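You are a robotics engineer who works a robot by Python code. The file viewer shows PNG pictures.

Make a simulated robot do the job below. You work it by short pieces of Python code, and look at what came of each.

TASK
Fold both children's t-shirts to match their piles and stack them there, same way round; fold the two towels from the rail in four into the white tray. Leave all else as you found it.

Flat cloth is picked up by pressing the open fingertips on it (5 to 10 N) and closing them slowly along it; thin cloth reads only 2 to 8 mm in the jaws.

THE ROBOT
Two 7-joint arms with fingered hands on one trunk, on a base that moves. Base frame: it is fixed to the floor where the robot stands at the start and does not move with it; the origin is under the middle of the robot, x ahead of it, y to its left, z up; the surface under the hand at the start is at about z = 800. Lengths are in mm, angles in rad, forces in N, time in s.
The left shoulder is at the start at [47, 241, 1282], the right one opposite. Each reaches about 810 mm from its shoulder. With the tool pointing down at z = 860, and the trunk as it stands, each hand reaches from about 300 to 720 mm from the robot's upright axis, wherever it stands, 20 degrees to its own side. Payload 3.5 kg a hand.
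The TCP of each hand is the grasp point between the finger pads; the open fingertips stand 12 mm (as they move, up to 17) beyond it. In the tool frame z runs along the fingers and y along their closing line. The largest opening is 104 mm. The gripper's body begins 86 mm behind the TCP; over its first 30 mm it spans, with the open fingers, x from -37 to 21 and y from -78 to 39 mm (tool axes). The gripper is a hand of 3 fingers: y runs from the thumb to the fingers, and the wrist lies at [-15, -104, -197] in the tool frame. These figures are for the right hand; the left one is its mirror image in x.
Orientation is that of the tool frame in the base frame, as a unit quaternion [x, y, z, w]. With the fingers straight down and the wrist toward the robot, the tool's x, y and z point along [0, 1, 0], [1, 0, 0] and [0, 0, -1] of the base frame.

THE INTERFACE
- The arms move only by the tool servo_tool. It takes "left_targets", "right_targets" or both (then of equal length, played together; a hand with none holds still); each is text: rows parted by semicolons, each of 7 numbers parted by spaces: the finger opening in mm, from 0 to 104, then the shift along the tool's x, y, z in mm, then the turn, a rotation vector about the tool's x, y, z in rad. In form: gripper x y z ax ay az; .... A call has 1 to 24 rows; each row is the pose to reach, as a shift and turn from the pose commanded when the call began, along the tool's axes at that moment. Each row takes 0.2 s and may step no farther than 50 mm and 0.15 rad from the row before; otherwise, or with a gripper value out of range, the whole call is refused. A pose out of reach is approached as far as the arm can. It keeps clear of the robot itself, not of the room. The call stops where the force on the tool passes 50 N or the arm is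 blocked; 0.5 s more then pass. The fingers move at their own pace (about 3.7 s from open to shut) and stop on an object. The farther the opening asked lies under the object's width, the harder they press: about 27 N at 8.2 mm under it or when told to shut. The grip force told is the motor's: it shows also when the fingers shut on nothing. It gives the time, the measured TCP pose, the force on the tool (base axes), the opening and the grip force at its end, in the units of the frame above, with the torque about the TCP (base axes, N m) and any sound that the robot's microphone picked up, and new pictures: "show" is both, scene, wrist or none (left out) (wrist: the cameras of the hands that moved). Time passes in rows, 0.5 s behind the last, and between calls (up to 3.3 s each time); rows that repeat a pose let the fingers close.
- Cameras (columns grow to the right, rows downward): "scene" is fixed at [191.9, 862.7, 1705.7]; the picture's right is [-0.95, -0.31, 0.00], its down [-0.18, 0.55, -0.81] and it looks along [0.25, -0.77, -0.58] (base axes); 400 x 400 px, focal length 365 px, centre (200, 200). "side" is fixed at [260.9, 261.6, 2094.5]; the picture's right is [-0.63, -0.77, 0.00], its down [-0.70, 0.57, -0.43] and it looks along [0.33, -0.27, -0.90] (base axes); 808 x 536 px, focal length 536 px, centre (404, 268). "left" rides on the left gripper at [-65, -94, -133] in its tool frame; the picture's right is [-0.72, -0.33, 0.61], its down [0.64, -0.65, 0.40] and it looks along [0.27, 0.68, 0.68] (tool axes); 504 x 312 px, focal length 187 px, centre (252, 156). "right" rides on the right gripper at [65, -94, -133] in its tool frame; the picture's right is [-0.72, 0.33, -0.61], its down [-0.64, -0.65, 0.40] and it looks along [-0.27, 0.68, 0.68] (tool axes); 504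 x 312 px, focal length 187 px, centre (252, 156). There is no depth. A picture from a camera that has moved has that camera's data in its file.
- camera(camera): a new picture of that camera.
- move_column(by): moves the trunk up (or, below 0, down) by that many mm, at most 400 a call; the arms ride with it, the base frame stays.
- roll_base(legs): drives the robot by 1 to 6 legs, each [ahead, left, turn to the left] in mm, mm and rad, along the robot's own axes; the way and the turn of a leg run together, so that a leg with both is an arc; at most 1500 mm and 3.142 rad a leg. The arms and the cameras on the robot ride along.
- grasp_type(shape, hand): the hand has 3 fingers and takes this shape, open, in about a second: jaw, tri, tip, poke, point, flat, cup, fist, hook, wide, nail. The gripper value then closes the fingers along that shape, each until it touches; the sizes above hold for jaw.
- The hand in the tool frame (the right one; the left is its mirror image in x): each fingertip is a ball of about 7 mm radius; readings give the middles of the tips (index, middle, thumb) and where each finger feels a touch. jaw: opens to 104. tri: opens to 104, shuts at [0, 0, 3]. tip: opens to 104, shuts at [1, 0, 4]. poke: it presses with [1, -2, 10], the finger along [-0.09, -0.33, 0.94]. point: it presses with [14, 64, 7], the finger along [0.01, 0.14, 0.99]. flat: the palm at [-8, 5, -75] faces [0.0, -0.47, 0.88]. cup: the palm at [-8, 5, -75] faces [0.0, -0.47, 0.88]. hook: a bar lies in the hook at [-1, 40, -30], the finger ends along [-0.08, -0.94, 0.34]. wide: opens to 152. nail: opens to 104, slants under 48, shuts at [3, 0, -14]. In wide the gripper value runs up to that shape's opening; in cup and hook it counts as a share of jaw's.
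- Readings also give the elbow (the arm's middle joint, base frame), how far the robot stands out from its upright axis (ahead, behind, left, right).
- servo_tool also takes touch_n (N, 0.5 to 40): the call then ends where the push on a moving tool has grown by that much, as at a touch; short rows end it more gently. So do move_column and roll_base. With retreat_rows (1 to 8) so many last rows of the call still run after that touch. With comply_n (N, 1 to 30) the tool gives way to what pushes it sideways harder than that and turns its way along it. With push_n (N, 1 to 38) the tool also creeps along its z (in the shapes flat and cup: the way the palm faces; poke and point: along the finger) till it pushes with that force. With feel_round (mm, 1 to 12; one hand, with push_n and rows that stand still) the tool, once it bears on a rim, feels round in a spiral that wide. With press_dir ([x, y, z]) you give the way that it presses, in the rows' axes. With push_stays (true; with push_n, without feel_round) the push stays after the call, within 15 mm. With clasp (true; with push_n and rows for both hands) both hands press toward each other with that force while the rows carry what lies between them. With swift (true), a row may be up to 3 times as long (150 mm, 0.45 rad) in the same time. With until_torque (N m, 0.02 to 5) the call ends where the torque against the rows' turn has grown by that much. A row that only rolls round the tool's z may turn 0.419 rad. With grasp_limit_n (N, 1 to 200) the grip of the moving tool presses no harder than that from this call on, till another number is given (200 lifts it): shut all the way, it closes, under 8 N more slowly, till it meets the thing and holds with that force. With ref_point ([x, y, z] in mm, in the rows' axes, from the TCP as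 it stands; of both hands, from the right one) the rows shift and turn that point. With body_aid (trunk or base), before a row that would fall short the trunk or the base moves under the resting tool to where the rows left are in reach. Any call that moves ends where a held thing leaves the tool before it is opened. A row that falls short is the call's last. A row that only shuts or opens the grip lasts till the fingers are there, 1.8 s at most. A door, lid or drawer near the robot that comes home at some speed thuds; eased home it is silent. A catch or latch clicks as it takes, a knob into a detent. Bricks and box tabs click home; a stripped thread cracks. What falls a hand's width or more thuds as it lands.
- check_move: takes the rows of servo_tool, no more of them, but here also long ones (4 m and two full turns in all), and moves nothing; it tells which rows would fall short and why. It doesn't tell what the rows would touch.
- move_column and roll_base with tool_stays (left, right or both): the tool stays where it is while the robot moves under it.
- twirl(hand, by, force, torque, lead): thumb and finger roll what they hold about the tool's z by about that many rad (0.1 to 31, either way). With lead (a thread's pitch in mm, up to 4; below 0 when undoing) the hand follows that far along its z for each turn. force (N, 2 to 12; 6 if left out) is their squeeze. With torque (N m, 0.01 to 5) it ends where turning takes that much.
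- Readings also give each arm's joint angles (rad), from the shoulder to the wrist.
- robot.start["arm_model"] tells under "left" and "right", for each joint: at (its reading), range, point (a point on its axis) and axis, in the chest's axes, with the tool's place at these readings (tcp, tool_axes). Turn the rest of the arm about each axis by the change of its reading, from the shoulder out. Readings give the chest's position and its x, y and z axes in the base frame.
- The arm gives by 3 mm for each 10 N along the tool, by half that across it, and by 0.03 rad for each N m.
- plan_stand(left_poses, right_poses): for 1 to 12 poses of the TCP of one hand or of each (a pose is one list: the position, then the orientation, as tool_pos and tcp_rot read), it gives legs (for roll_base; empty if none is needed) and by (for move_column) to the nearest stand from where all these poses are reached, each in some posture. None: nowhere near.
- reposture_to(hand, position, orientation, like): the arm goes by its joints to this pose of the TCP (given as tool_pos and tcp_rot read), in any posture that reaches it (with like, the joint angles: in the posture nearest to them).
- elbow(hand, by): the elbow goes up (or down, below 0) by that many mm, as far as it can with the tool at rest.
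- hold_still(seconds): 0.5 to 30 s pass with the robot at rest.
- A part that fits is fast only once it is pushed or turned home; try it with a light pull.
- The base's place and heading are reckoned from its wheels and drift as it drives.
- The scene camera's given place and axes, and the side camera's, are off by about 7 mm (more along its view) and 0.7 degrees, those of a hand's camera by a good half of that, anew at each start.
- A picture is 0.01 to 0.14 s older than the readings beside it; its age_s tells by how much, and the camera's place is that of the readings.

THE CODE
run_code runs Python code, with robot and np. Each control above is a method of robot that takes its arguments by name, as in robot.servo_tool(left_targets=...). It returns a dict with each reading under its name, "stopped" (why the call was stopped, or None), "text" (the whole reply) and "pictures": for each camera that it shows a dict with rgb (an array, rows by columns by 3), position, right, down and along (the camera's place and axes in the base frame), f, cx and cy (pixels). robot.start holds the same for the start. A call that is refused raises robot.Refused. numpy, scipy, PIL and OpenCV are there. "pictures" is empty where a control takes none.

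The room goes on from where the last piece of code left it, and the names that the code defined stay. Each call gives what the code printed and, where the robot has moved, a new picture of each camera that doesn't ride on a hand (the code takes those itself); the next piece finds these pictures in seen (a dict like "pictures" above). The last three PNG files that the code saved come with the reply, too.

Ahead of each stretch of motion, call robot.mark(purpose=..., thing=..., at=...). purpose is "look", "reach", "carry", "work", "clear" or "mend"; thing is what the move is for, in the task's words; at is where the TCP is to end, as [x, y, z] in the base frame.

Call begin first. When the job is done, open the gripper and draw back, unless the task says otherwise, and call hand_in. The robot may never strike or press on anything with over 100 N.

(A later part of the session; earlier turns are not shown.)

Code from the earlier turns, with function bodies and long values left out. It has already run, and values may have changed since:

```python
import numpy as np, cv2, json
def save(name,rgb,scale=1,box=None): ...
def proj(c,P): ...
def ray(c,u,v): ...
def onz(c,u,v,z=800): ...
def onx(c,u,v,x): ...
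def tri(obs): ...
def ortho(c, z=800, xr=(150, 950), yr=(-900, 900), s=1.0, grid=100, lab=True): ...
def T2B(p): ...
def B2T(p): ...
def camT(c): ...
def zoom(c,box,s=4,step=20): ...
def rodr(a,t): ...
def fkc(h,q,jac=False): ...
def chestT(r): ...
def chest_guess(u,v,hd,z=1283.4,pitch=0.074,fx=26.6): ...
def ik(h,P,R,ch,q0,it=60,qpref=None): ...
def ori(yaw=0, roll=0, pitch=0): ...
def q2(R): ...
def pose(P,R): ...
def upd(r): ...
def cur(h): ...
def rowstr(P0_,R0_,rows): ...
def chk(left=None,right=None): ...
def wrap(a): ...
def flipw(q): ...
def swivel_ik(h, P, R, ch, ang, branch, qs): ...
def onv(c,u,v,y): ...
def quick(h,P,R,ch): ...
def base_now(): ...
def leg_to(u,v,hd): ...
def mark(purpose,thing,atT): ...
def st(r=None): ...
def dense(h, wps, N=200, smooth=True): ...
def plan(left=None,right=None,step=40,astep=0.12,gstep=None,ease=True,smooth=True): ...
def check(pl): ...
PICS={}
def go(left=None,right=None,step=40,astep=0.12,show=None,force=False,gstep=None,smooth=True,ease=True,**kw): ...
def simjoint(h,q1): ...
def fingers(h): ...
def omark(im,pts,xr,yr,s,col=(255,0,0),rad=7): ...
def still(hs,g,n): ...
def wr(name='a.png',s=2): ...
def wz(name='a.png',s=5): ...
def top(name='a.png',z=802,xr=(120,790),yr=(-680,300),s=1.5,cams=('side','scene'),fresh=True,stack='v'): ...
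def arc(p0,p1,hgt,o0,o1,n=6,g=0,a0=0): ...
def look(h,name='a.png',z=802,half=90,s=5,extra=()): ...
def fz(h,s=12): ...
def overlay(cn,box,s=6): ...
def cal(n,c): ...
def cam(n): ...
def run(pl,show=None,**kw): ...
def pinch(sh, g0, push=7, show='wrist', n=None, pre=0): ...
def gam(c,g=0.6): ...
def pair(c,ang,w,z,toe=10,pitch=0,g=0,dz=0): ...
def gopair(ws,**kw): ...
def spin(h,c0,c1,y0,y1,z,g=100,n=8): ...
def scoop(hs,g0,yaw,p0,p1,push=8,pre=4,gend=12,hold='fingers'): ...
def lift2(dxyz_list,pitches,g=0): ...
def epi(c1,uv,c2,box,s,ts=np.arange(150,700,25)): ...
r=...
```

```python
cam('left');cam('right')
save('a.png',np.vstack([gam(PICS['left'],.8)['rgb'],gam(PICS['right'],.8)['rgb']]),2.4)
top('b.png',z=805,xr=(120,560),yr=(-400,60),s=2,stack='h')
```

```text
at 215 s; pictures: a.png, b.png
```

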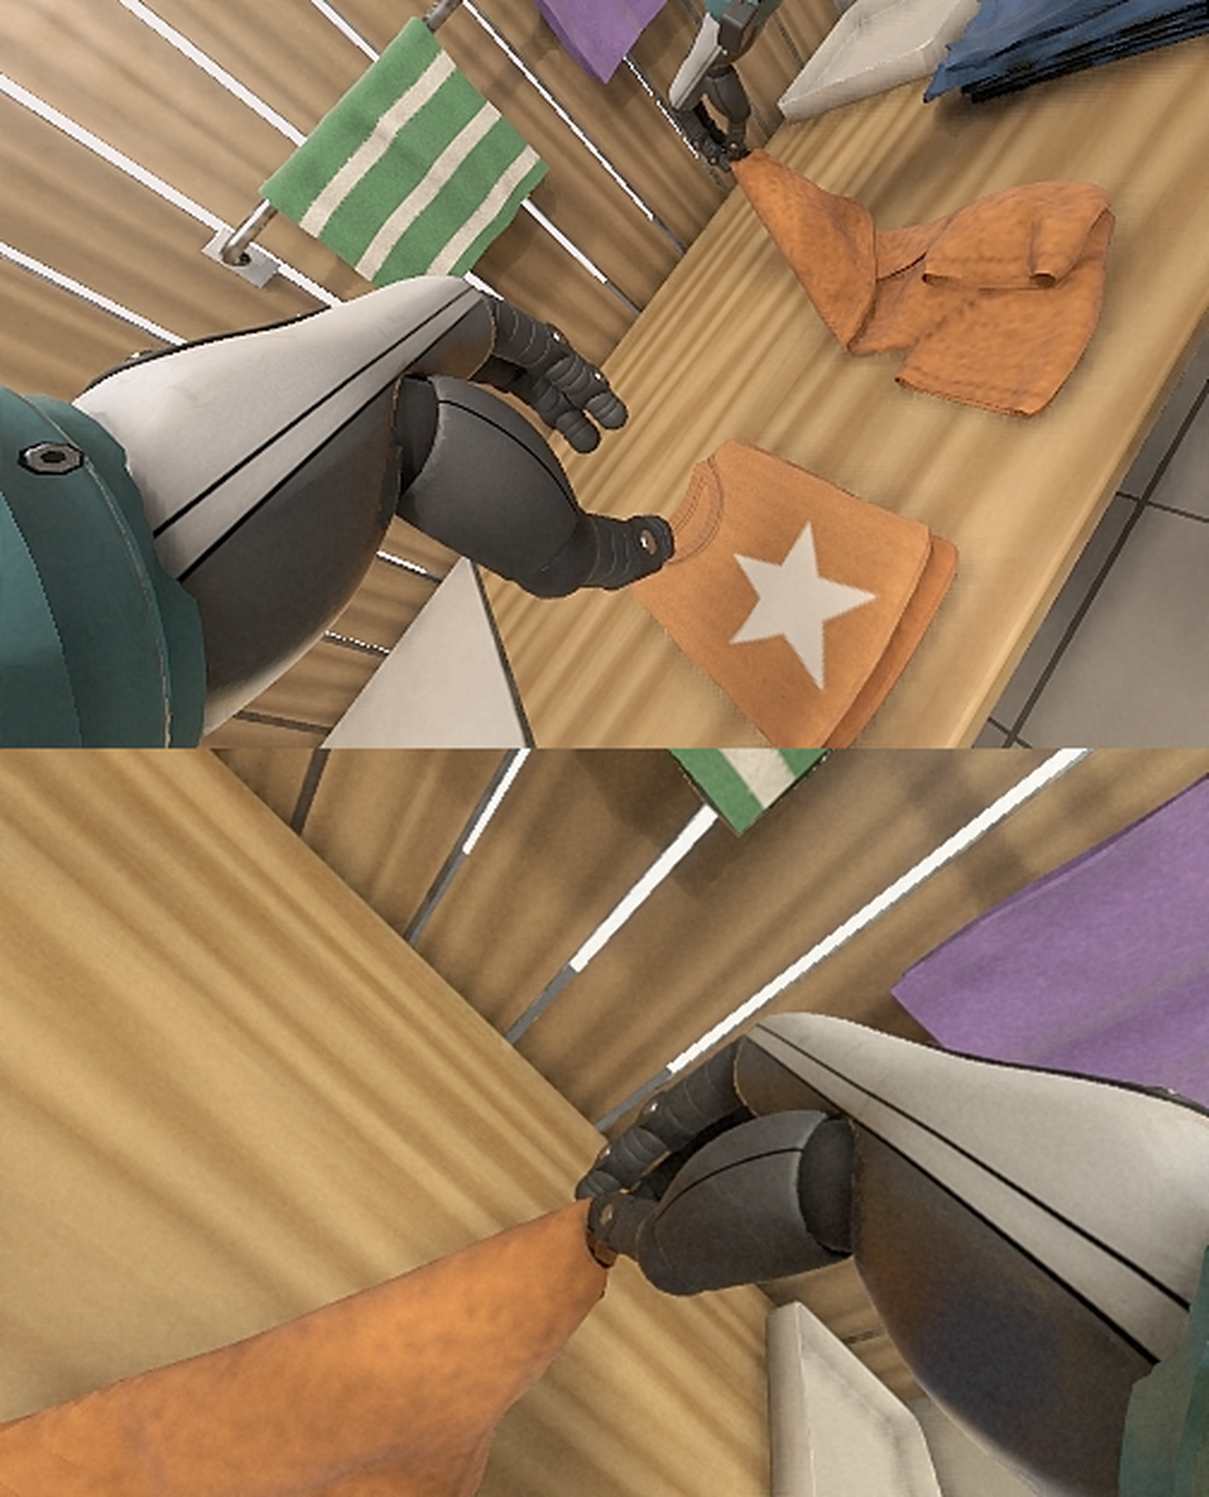

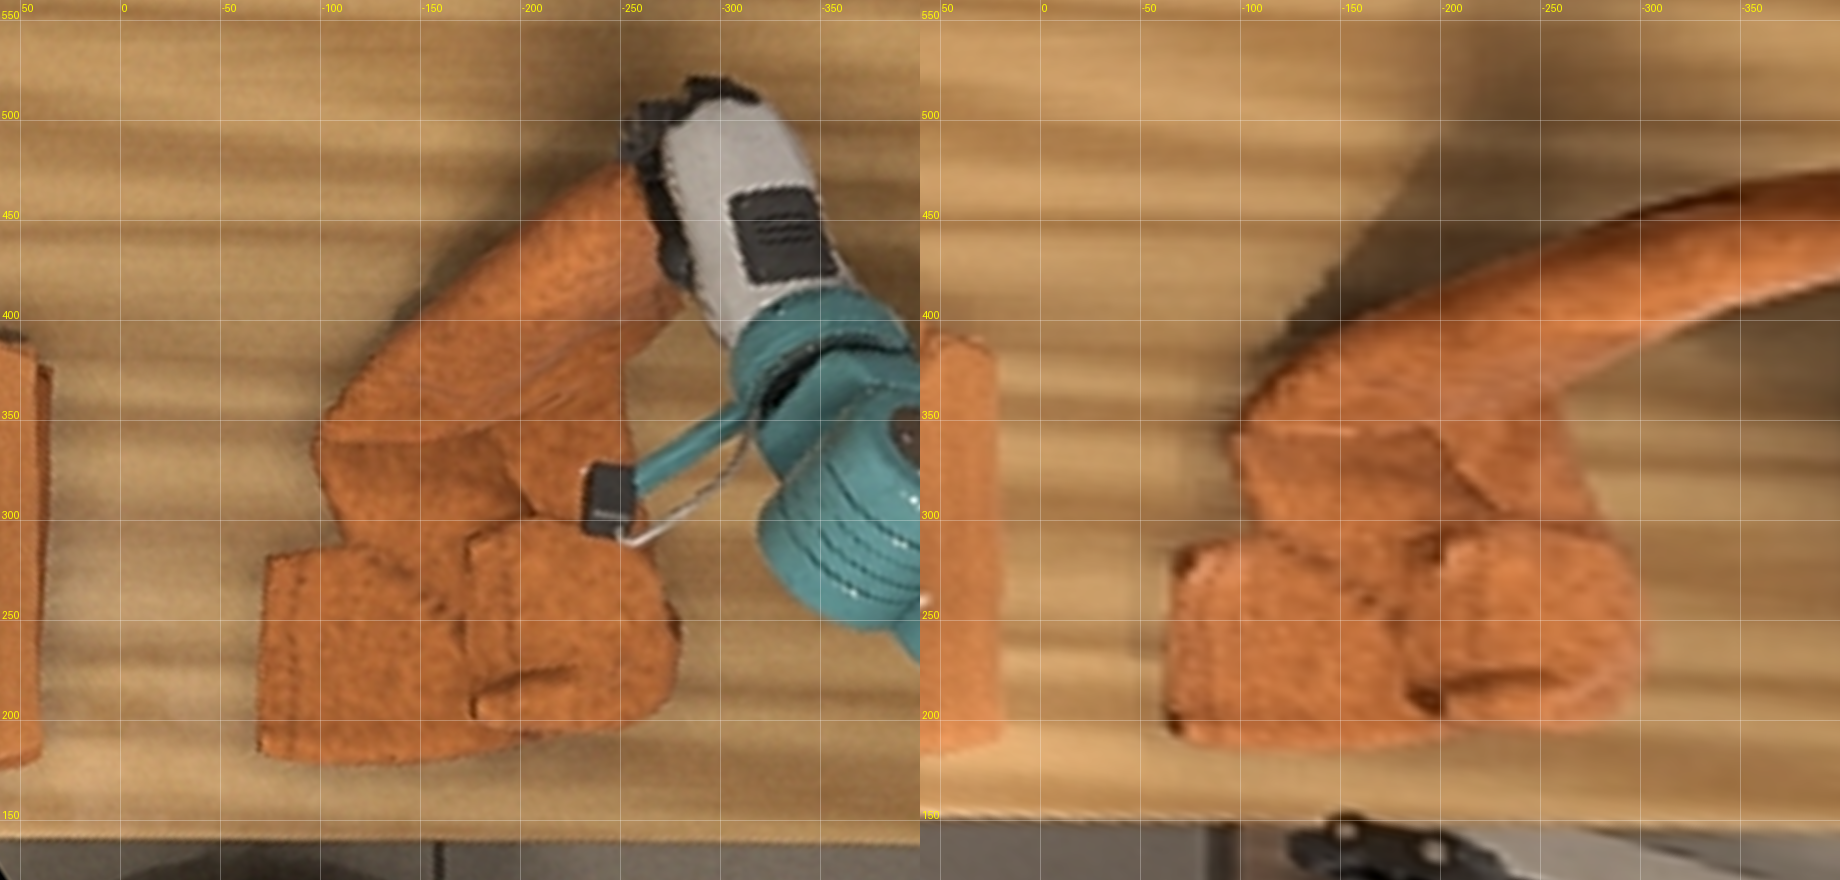

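```python
mark('carry','orange t-shirt',[570,-215,860])
r=upd(robot.roll_base(legs=[leg_to(-102,-185,0)])); print(base_now())
r=go(right=[(0,[575,-212,860],ori(8,0,24))],step=30)
mark('clear','orange t-shirt',[500,-270,950])
r=go(right=[(14,[575,-212,861],ori(8,0,24)),(28,[570,-216,875],ori(10,0,24)),(34,[500,-280,950],ori(35,0,15)),(34,[380,-340,960],ori(62,0,8))],gstep=6,step=40,show='wrist')
st(r)
save('a.png',np.vstack([gam(PICS['left'],.8)['rgb'],gam(PICS['right'],.8)['rgb']]),2.4)
top('b.png',z=805,xr=(120,660),yr=(-400,60),s=1.8,stack='h')
```

```text
(np.float64(-104.33871420550142), np.float64(-185.8539015408143), np.float64(0.006840734641020696))
stopped: None | t 221.3 | []
  left [ 313.9  129.4 1069.5] z [ 0.24 -0.11 -0.97] y [ 0.88 -0.4   0.26] open 41.1 gf 0.2 F [ 0.4 -0.9  0.3] q [ 0.87  1.64 -1.03  2.31  1.04 -0.51  0.52] elb [ -47.  358. 1292.]
  right [ 377.9 -339.1  959. ] z [ 0.07  0.13 -0.99] y [0.47 0.87 0.15] open 32.8 gf 0.1 F [-0.4  0.  -0.4] q [ 1.97  0.67 -2.56  1.78  0.36  0.11  1.24] elb [ 188. -600. 1338.]
at 221 s; pictures: scene, side, a.png, b.png
```

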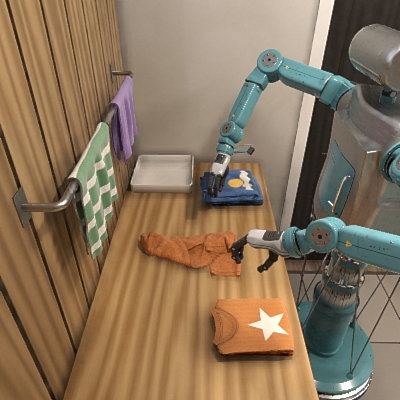

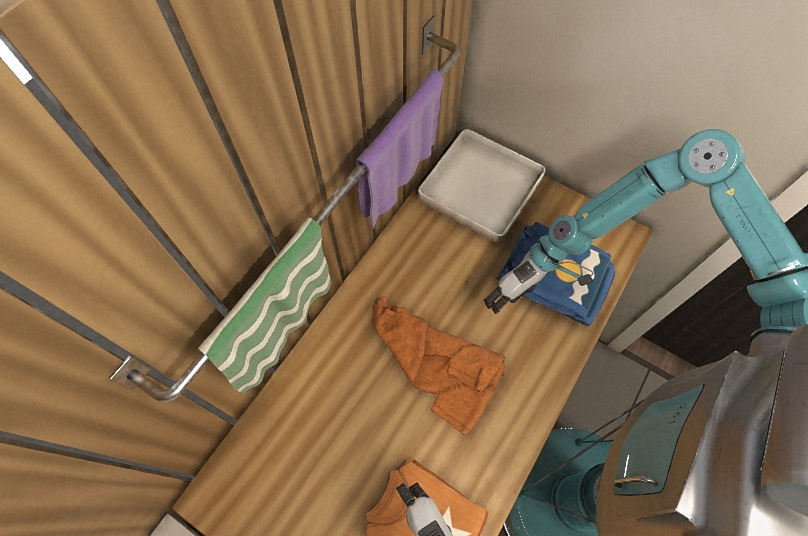

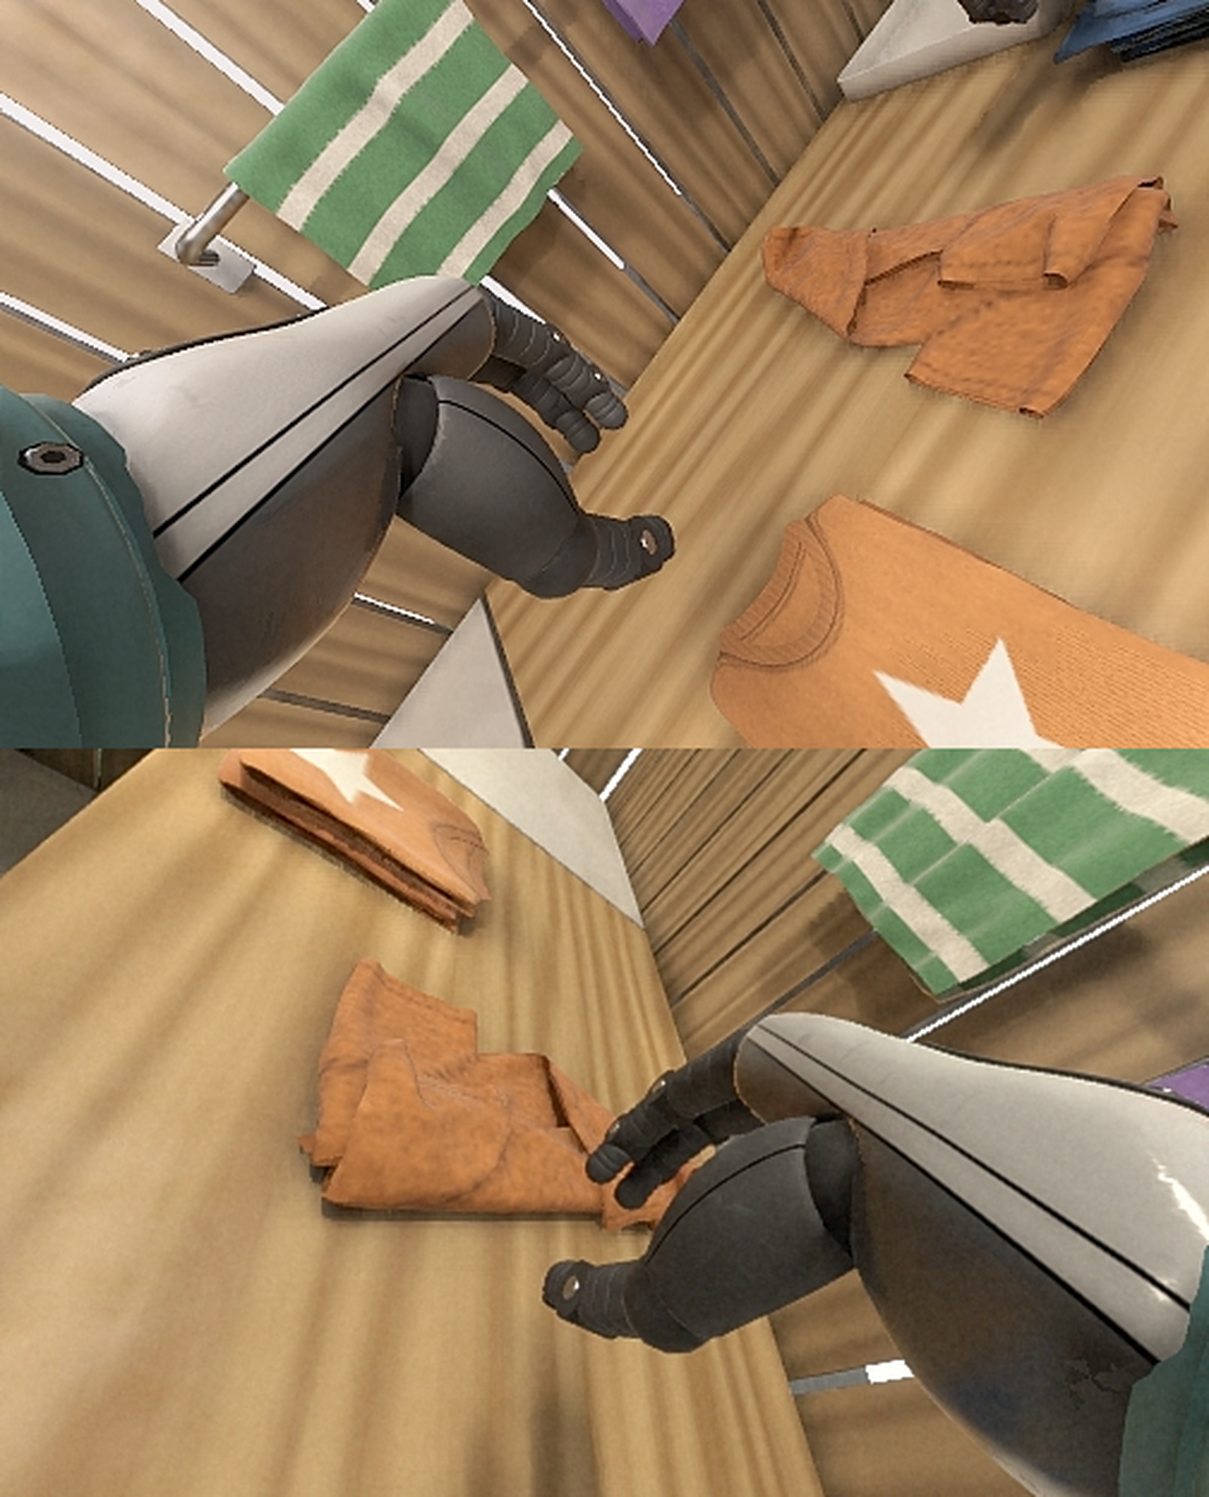

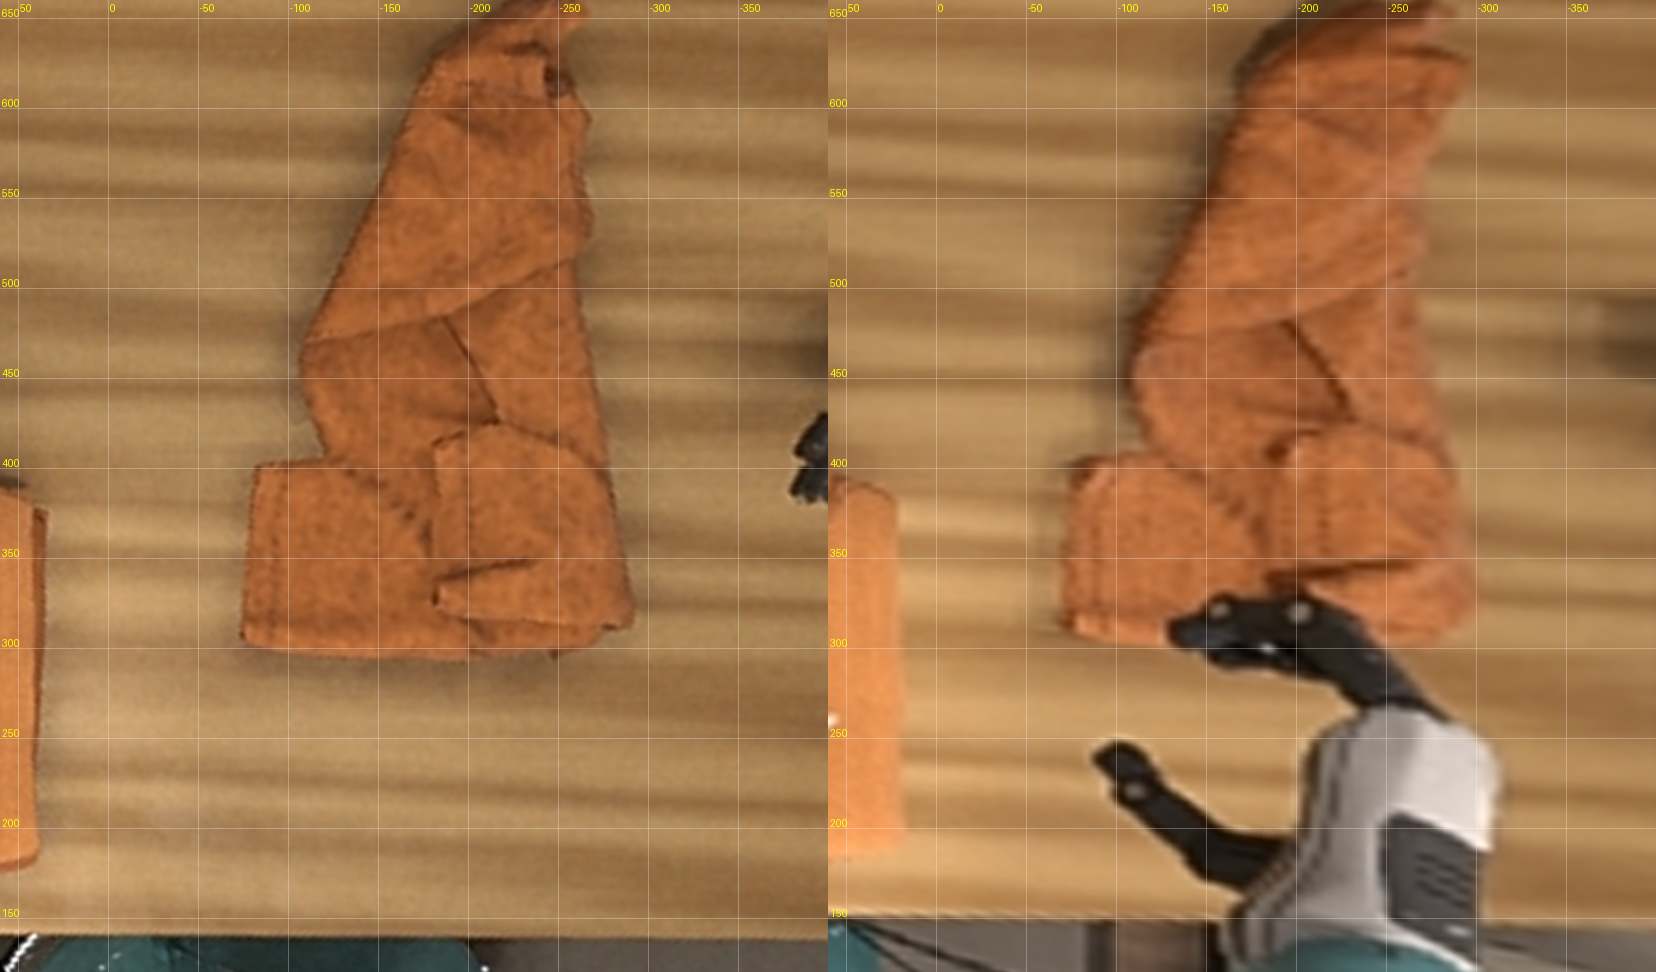

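```python
save('a.png',zoom(gam(PICS['left'],.8),(365,65,500,185),8,10))
save('b.png',zoom(gam(PICS['right'],.8),(115,80,255,205),8,10))
save('c.png',zoom(gam(PICS['side'],.8),(425,335,515,440),9,10))
```

```text
at 221 s; pictures: a.png, b.png, c.png
```

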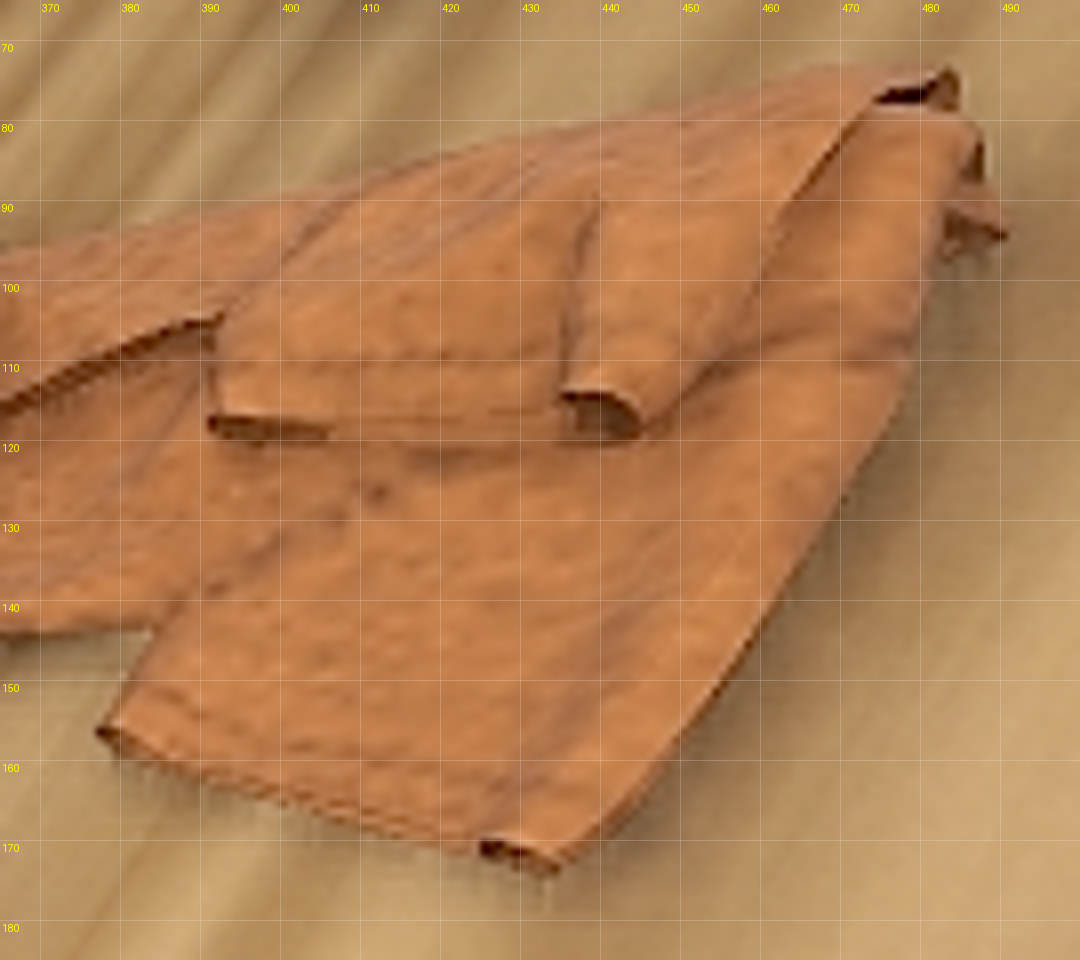

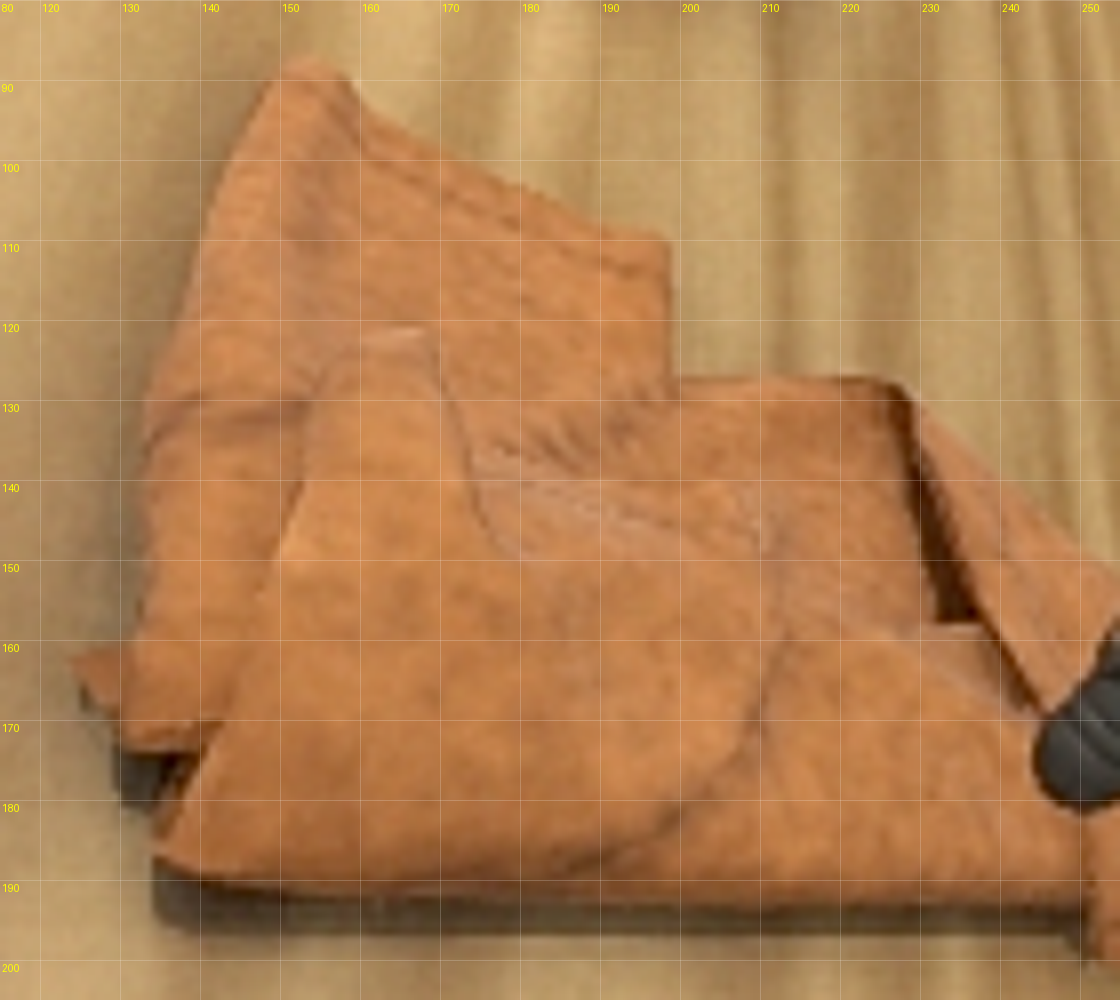

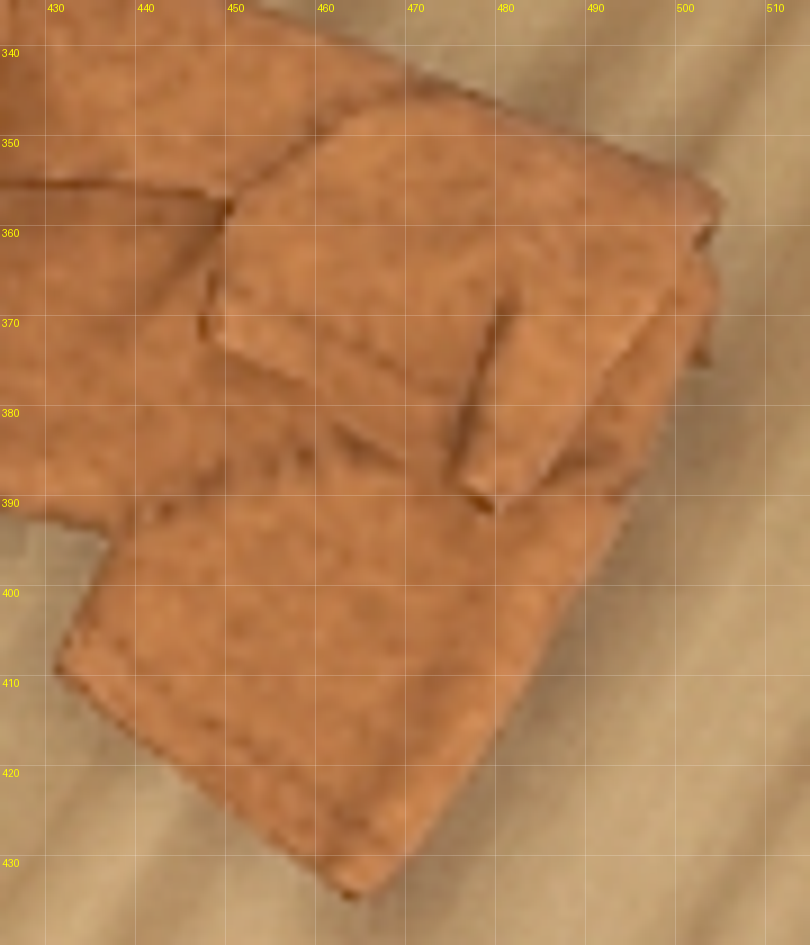

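```python
L,R_,SD=PICS['left'],PICS['right'],PICS['side']
print('loop top',tri([(L,438,114),(R_,165,121)]),tri([(L,438,114),(R_,165,121),(SD,478,389)]))
print('loop near side',tri([(L,444.5,118),(R_,156,124)]),tri([(L,444.5,118),(R_,156,124),(SD,481,392)]))
print('upper cuff low corner',tri([(L,391.5,117.5),(R_,211,142)]),tri([(L,391.5,117.5),(SD,448,372)]))
print('lower top corner',tri([(L,434,172),(R_,150,88.5)]),tri([(L,434,172),(R_,150,88.5),(SD,465,434)]))
print('lower low corner',tri([(L,377,156),(R_,198.5,110)]),tri([(L,377,156),(SD,431,409)]))
print('shoulder upper',tri([(L,484,74),(R_,134.5,187)]))
xr=(270,440);yr=(-300,-50);s=3.6
save('a.png',np.vstack([np.hstack([ortho(gam(c,.8),z=z,xr=xr,yr=yr,s=s,grid=20) for c in (L,R_)]) for z in (805,820)]))
```

```text
loop top (array([ 329.2, -168.3,  837.9]), array([2.5, 2.5])) (array([ 329.7, -171.8,  839. ]), array([3.9, 3.5, 4.2]))
loop near side (array([ 321.2, -169.7,  825.7]), array([3.9, 3.9])) (array([ 321.2, -172.9,  826.9]), array([5.1, 4.2, 3.9]))
upper cuff low corner (array([ 414.2, -168.9,  827.6]), array([3.6, 3.6])) (array([ 413.6, -176.2,  819.7]), array([2.7, 2.7]))
lower top corner (array([301.9, -70.4, 807. ]), array([3.5, 3.5])) (array([303.1, -73.2, 807.6]), array([3.8, 4.8, 4. ]))
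lower low corner (array([397.7, -75.2, 813.8]), array([1.1, 1.1])) (array([402.7, -81.5, 806.4]), array([2.1, 2.1]))
shoulder upper (array([ 311.2, -281.1,  816.2]), array([1.6, 1.6]))
at 221 s; pictures: a.png
```

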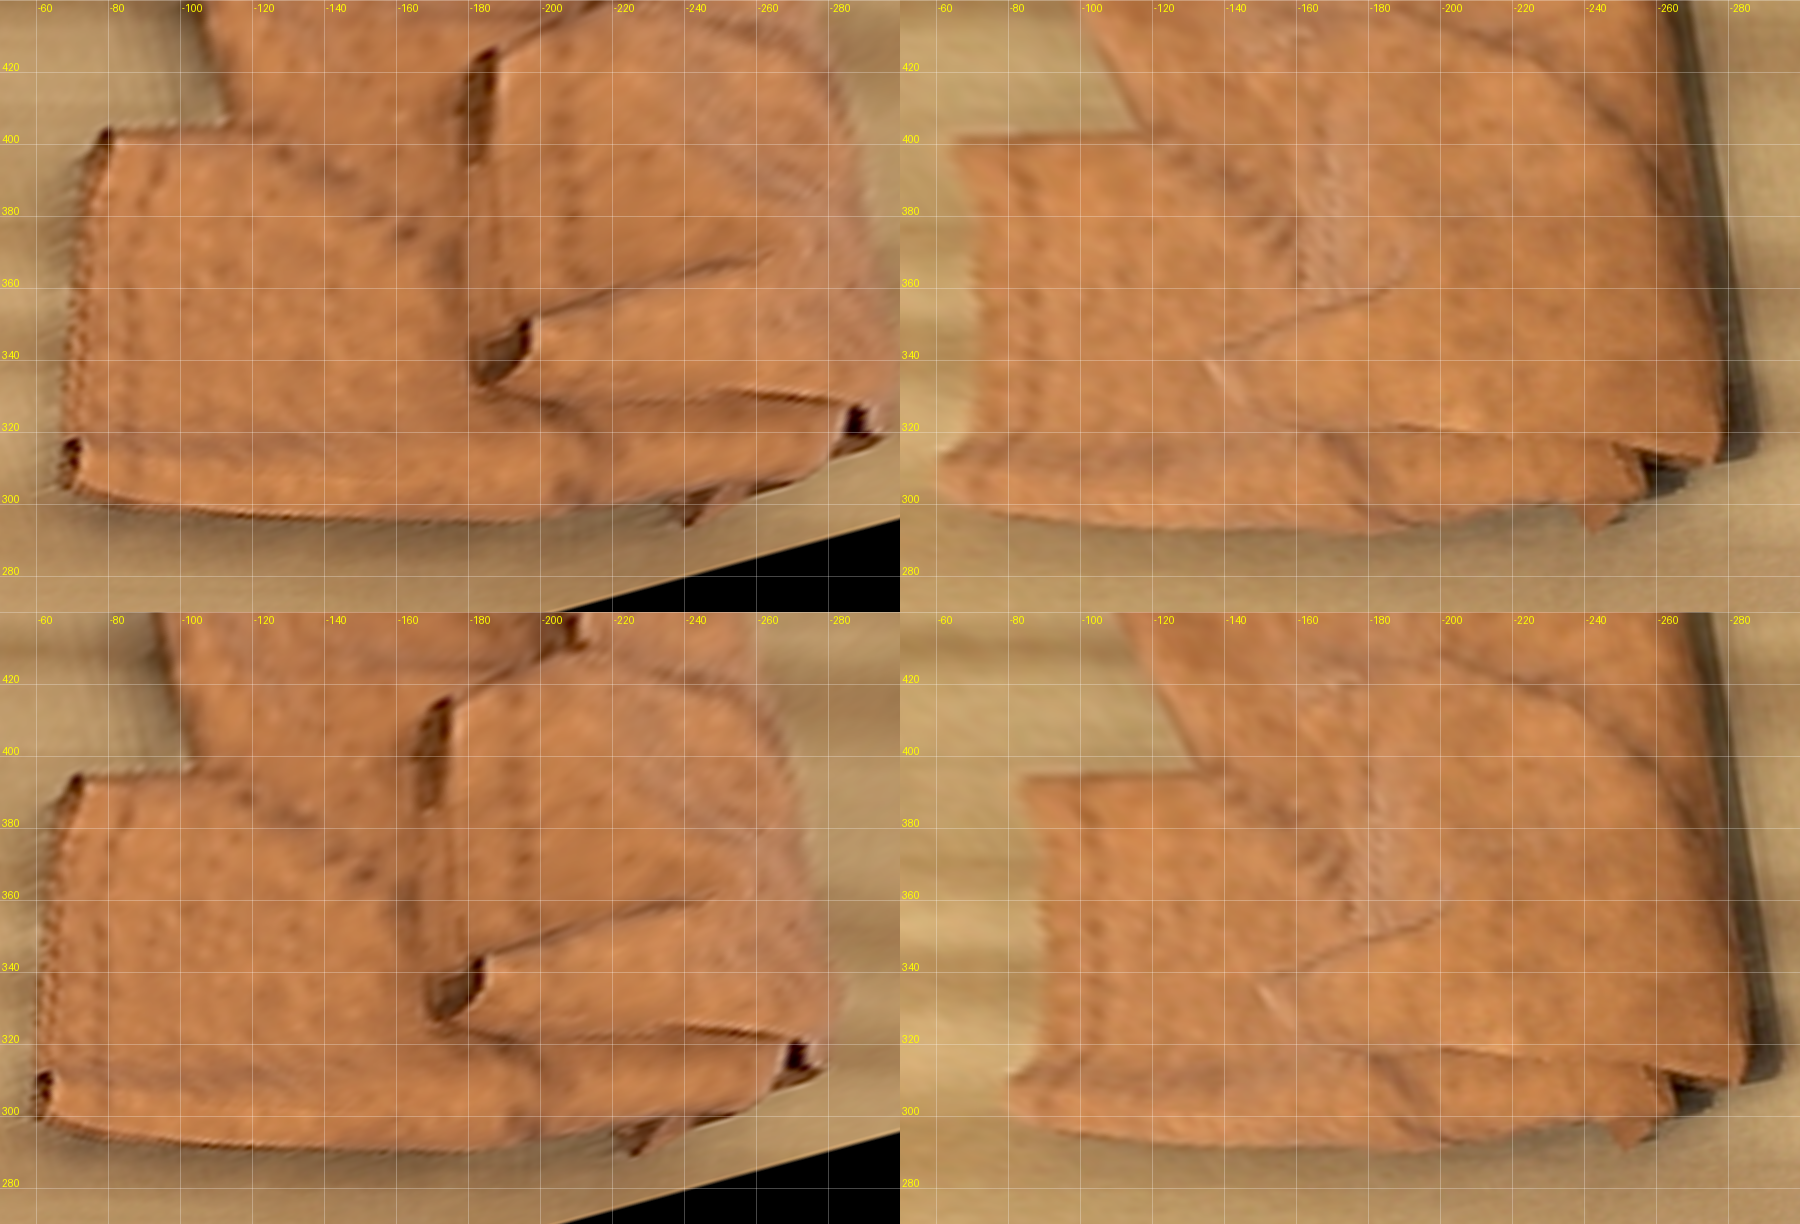

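```python
mark('reach','orange t-shirt',[338,-195,825])
r=go(left=[(34,[315,50,990],ori(-55,0,8)),(28,[316,-25,900],ori(-88,0,3))],right=[(30,[350,-250,905],ori(78,0,4)),(28,[338,-197,858],ori(88,0,0))],step=35,show='wrist')
st(r)
save('a.png',np.hstack([zoom(gam(PICS['right'],.8),(134,110,314,290),5,20),look('right',z=830)]))
save('b.png',np.hstack([zoom(gam(PICS['left'],.8),(220,110,400,290),5,20),look('left',z=805,half=100,s=4.5)]))
```

```text
stopped: None | t 223.9 | []
  left [315.3 -25.6 900.3] z [ 0.   -0.05 -1.  ] y [ 0.03 -1.    0.05] open 29.6 gf 0.1 F [-0.3 -0.2  0.4] q [ 0.9   0.84 -1.17  1.68  1.65 -0.98 -0.98] elb [ 113.  263. 1140.]
  right [ 338.  -197.6  857.8] z [-0. -0. -1.] y [ 0.03  1.   -0.  ] open 28.4 gf 0.0 F [-0.   0.2 -0.5] q [ 1.7   0.12 -2.55  1.41  0.17  0.26  1.37] elb [ 248. -443. 1274.]
at 224 s; pictures: scene, side, a.png, b.png
```

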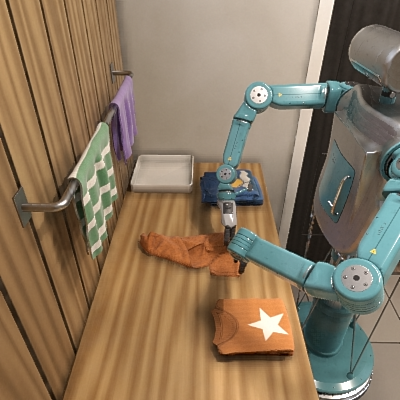

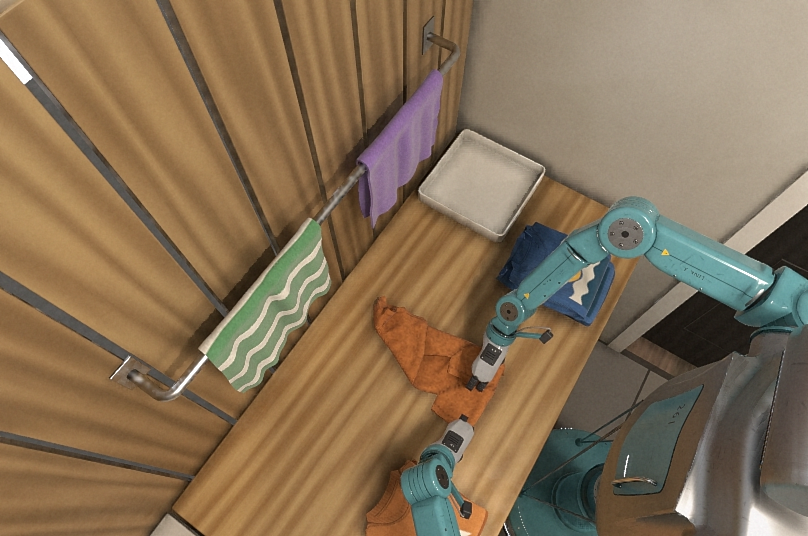

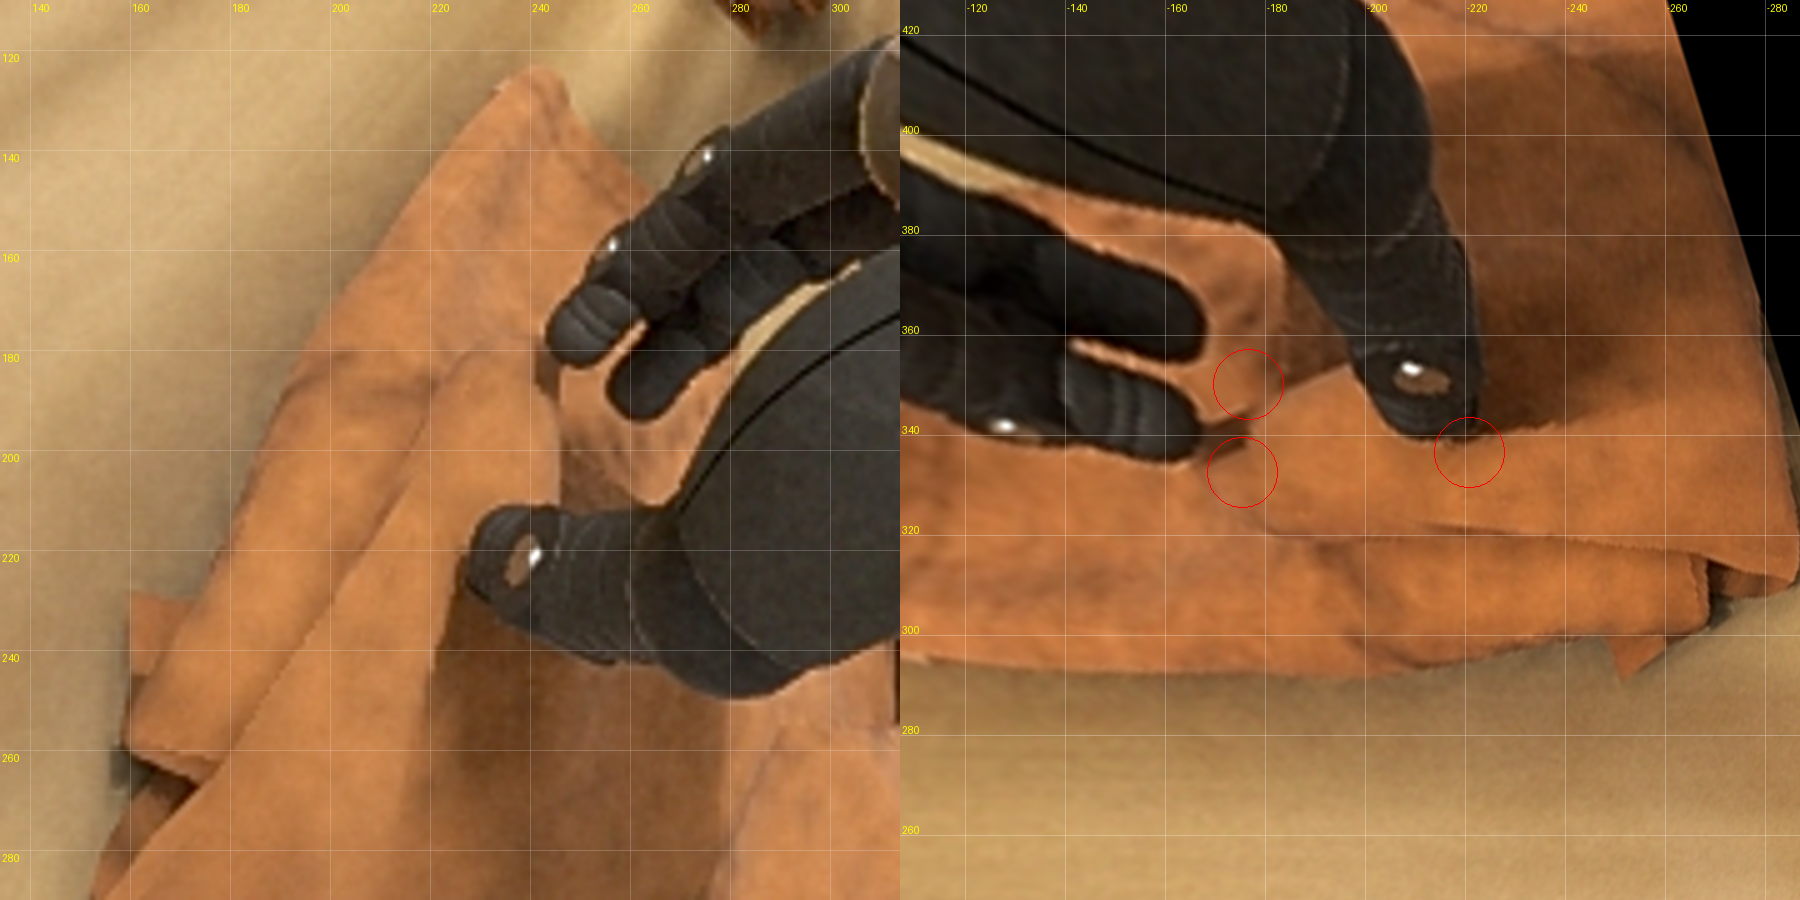

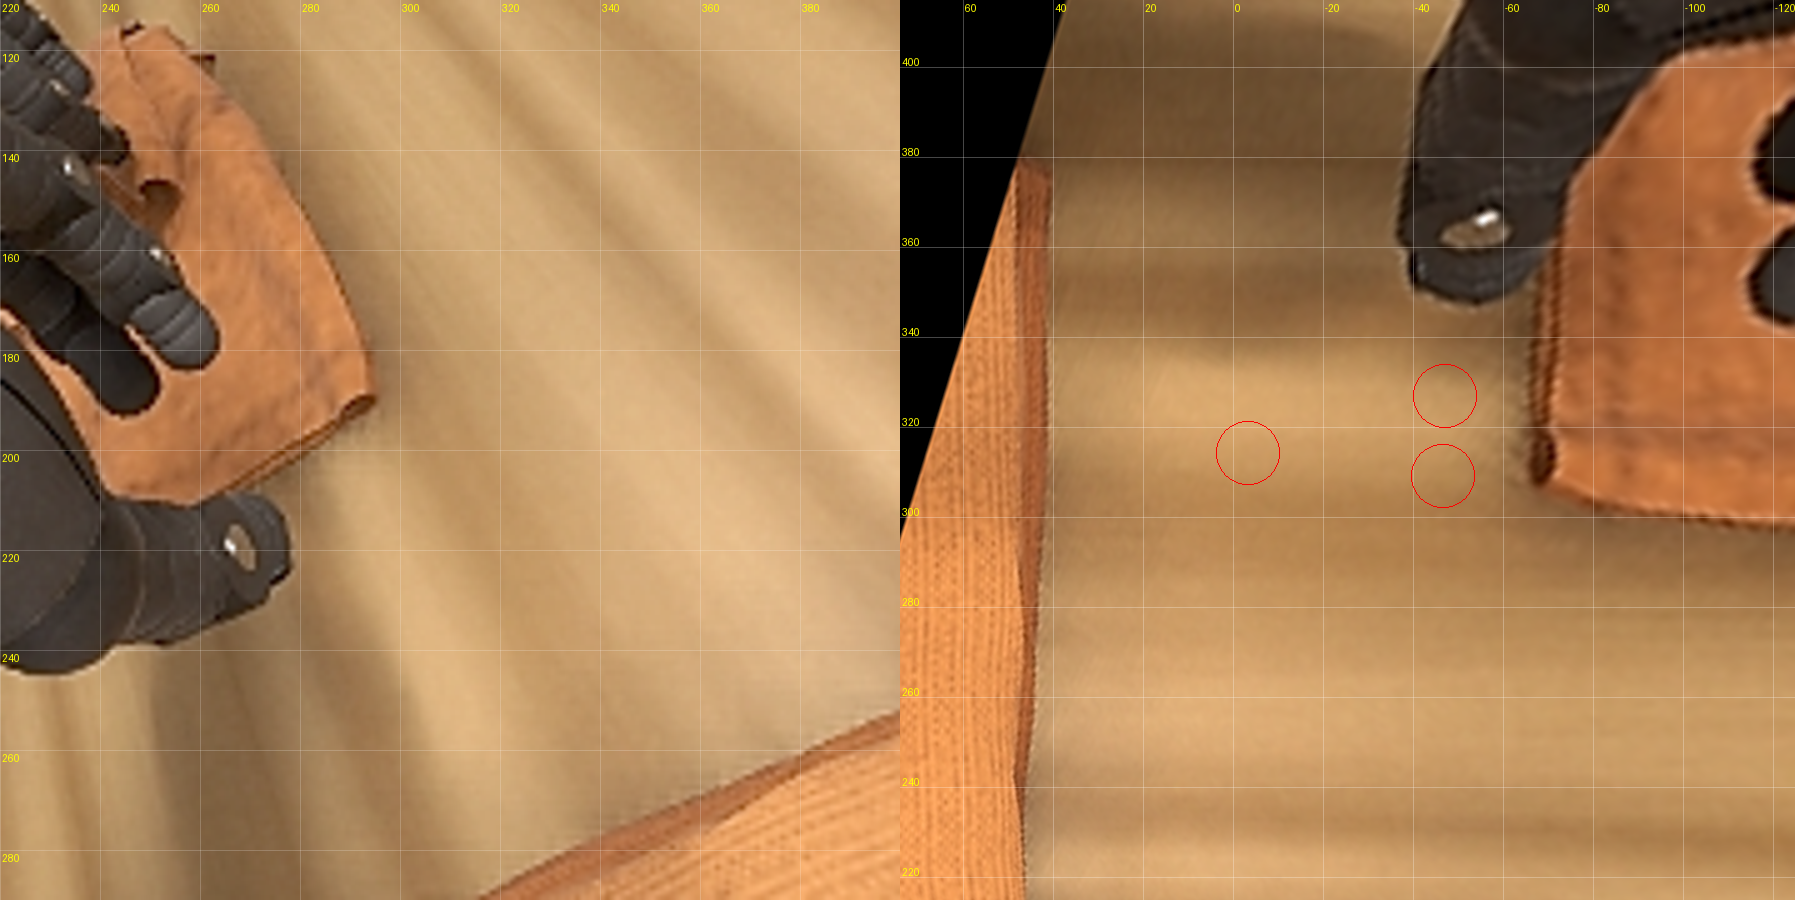

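```python
r=go(right=[(28,[340,-200,826],ori(88,0,0))],step=20)
st(r)
r=pinch({'right':15},28,push=5,pre=3)
st(r)
save('a.png',np.hstack([zoom(gam(PICS['right'],.8),(134,110,314,290),5,20),zoom(gam(PICS['left'],.8),(200,90,320,210),7.5,20)]))
```

```text
stopped: None | t 224.8 | []
  left [315.3 -24.8 900.3] z [ 0.   -0.05 -1.  ] y [ 0.03 -1.    0.05] open 29.6 gf 0.2 F [-0.2 -0.   0.2] q [ 0.9   0.84 -1.17  1.68  1.65 -0.98 -0.98] elb [ 112.  263. 1141.]
  right [ 340.7 -200.1  826.8] z [-0. -0. -1.] y [ 0.04  1.   -0.  ] open 28.3 gf 0.1 F [-0.3  0.3  0.5] q [ 1.58  0.13 -2.5   1.3   0.02  0.27  1.44] elb [ 245. -447. 1241.]
stopped: None | t 227.5 | []
  left [314.9 -25.2 900.5] z [ 0.   -0.05 -1.  ] y [ 0.03 -1.    0.05] open 29.6 gf 0.1 F [-0.2 -0.2  0.2] q [ 0.9   0.84 -1.17  1.68  1.65 -0.98 -0.98] elb [ 112.  263. 1141.]
  right [ 340.4 -184.3  815.1] z [-0. -0. -1.] y [ 0.04  1.   -0.  ] open 3.2 gf 27.1 F [-1.3 -0.8  5.2] q [ 1.54  0.08 -2.5   1.23  0.03  0.28  1.45] elb [ 244. -431. 1227.]
at 228 s; pictures: scene, side, a.png
```

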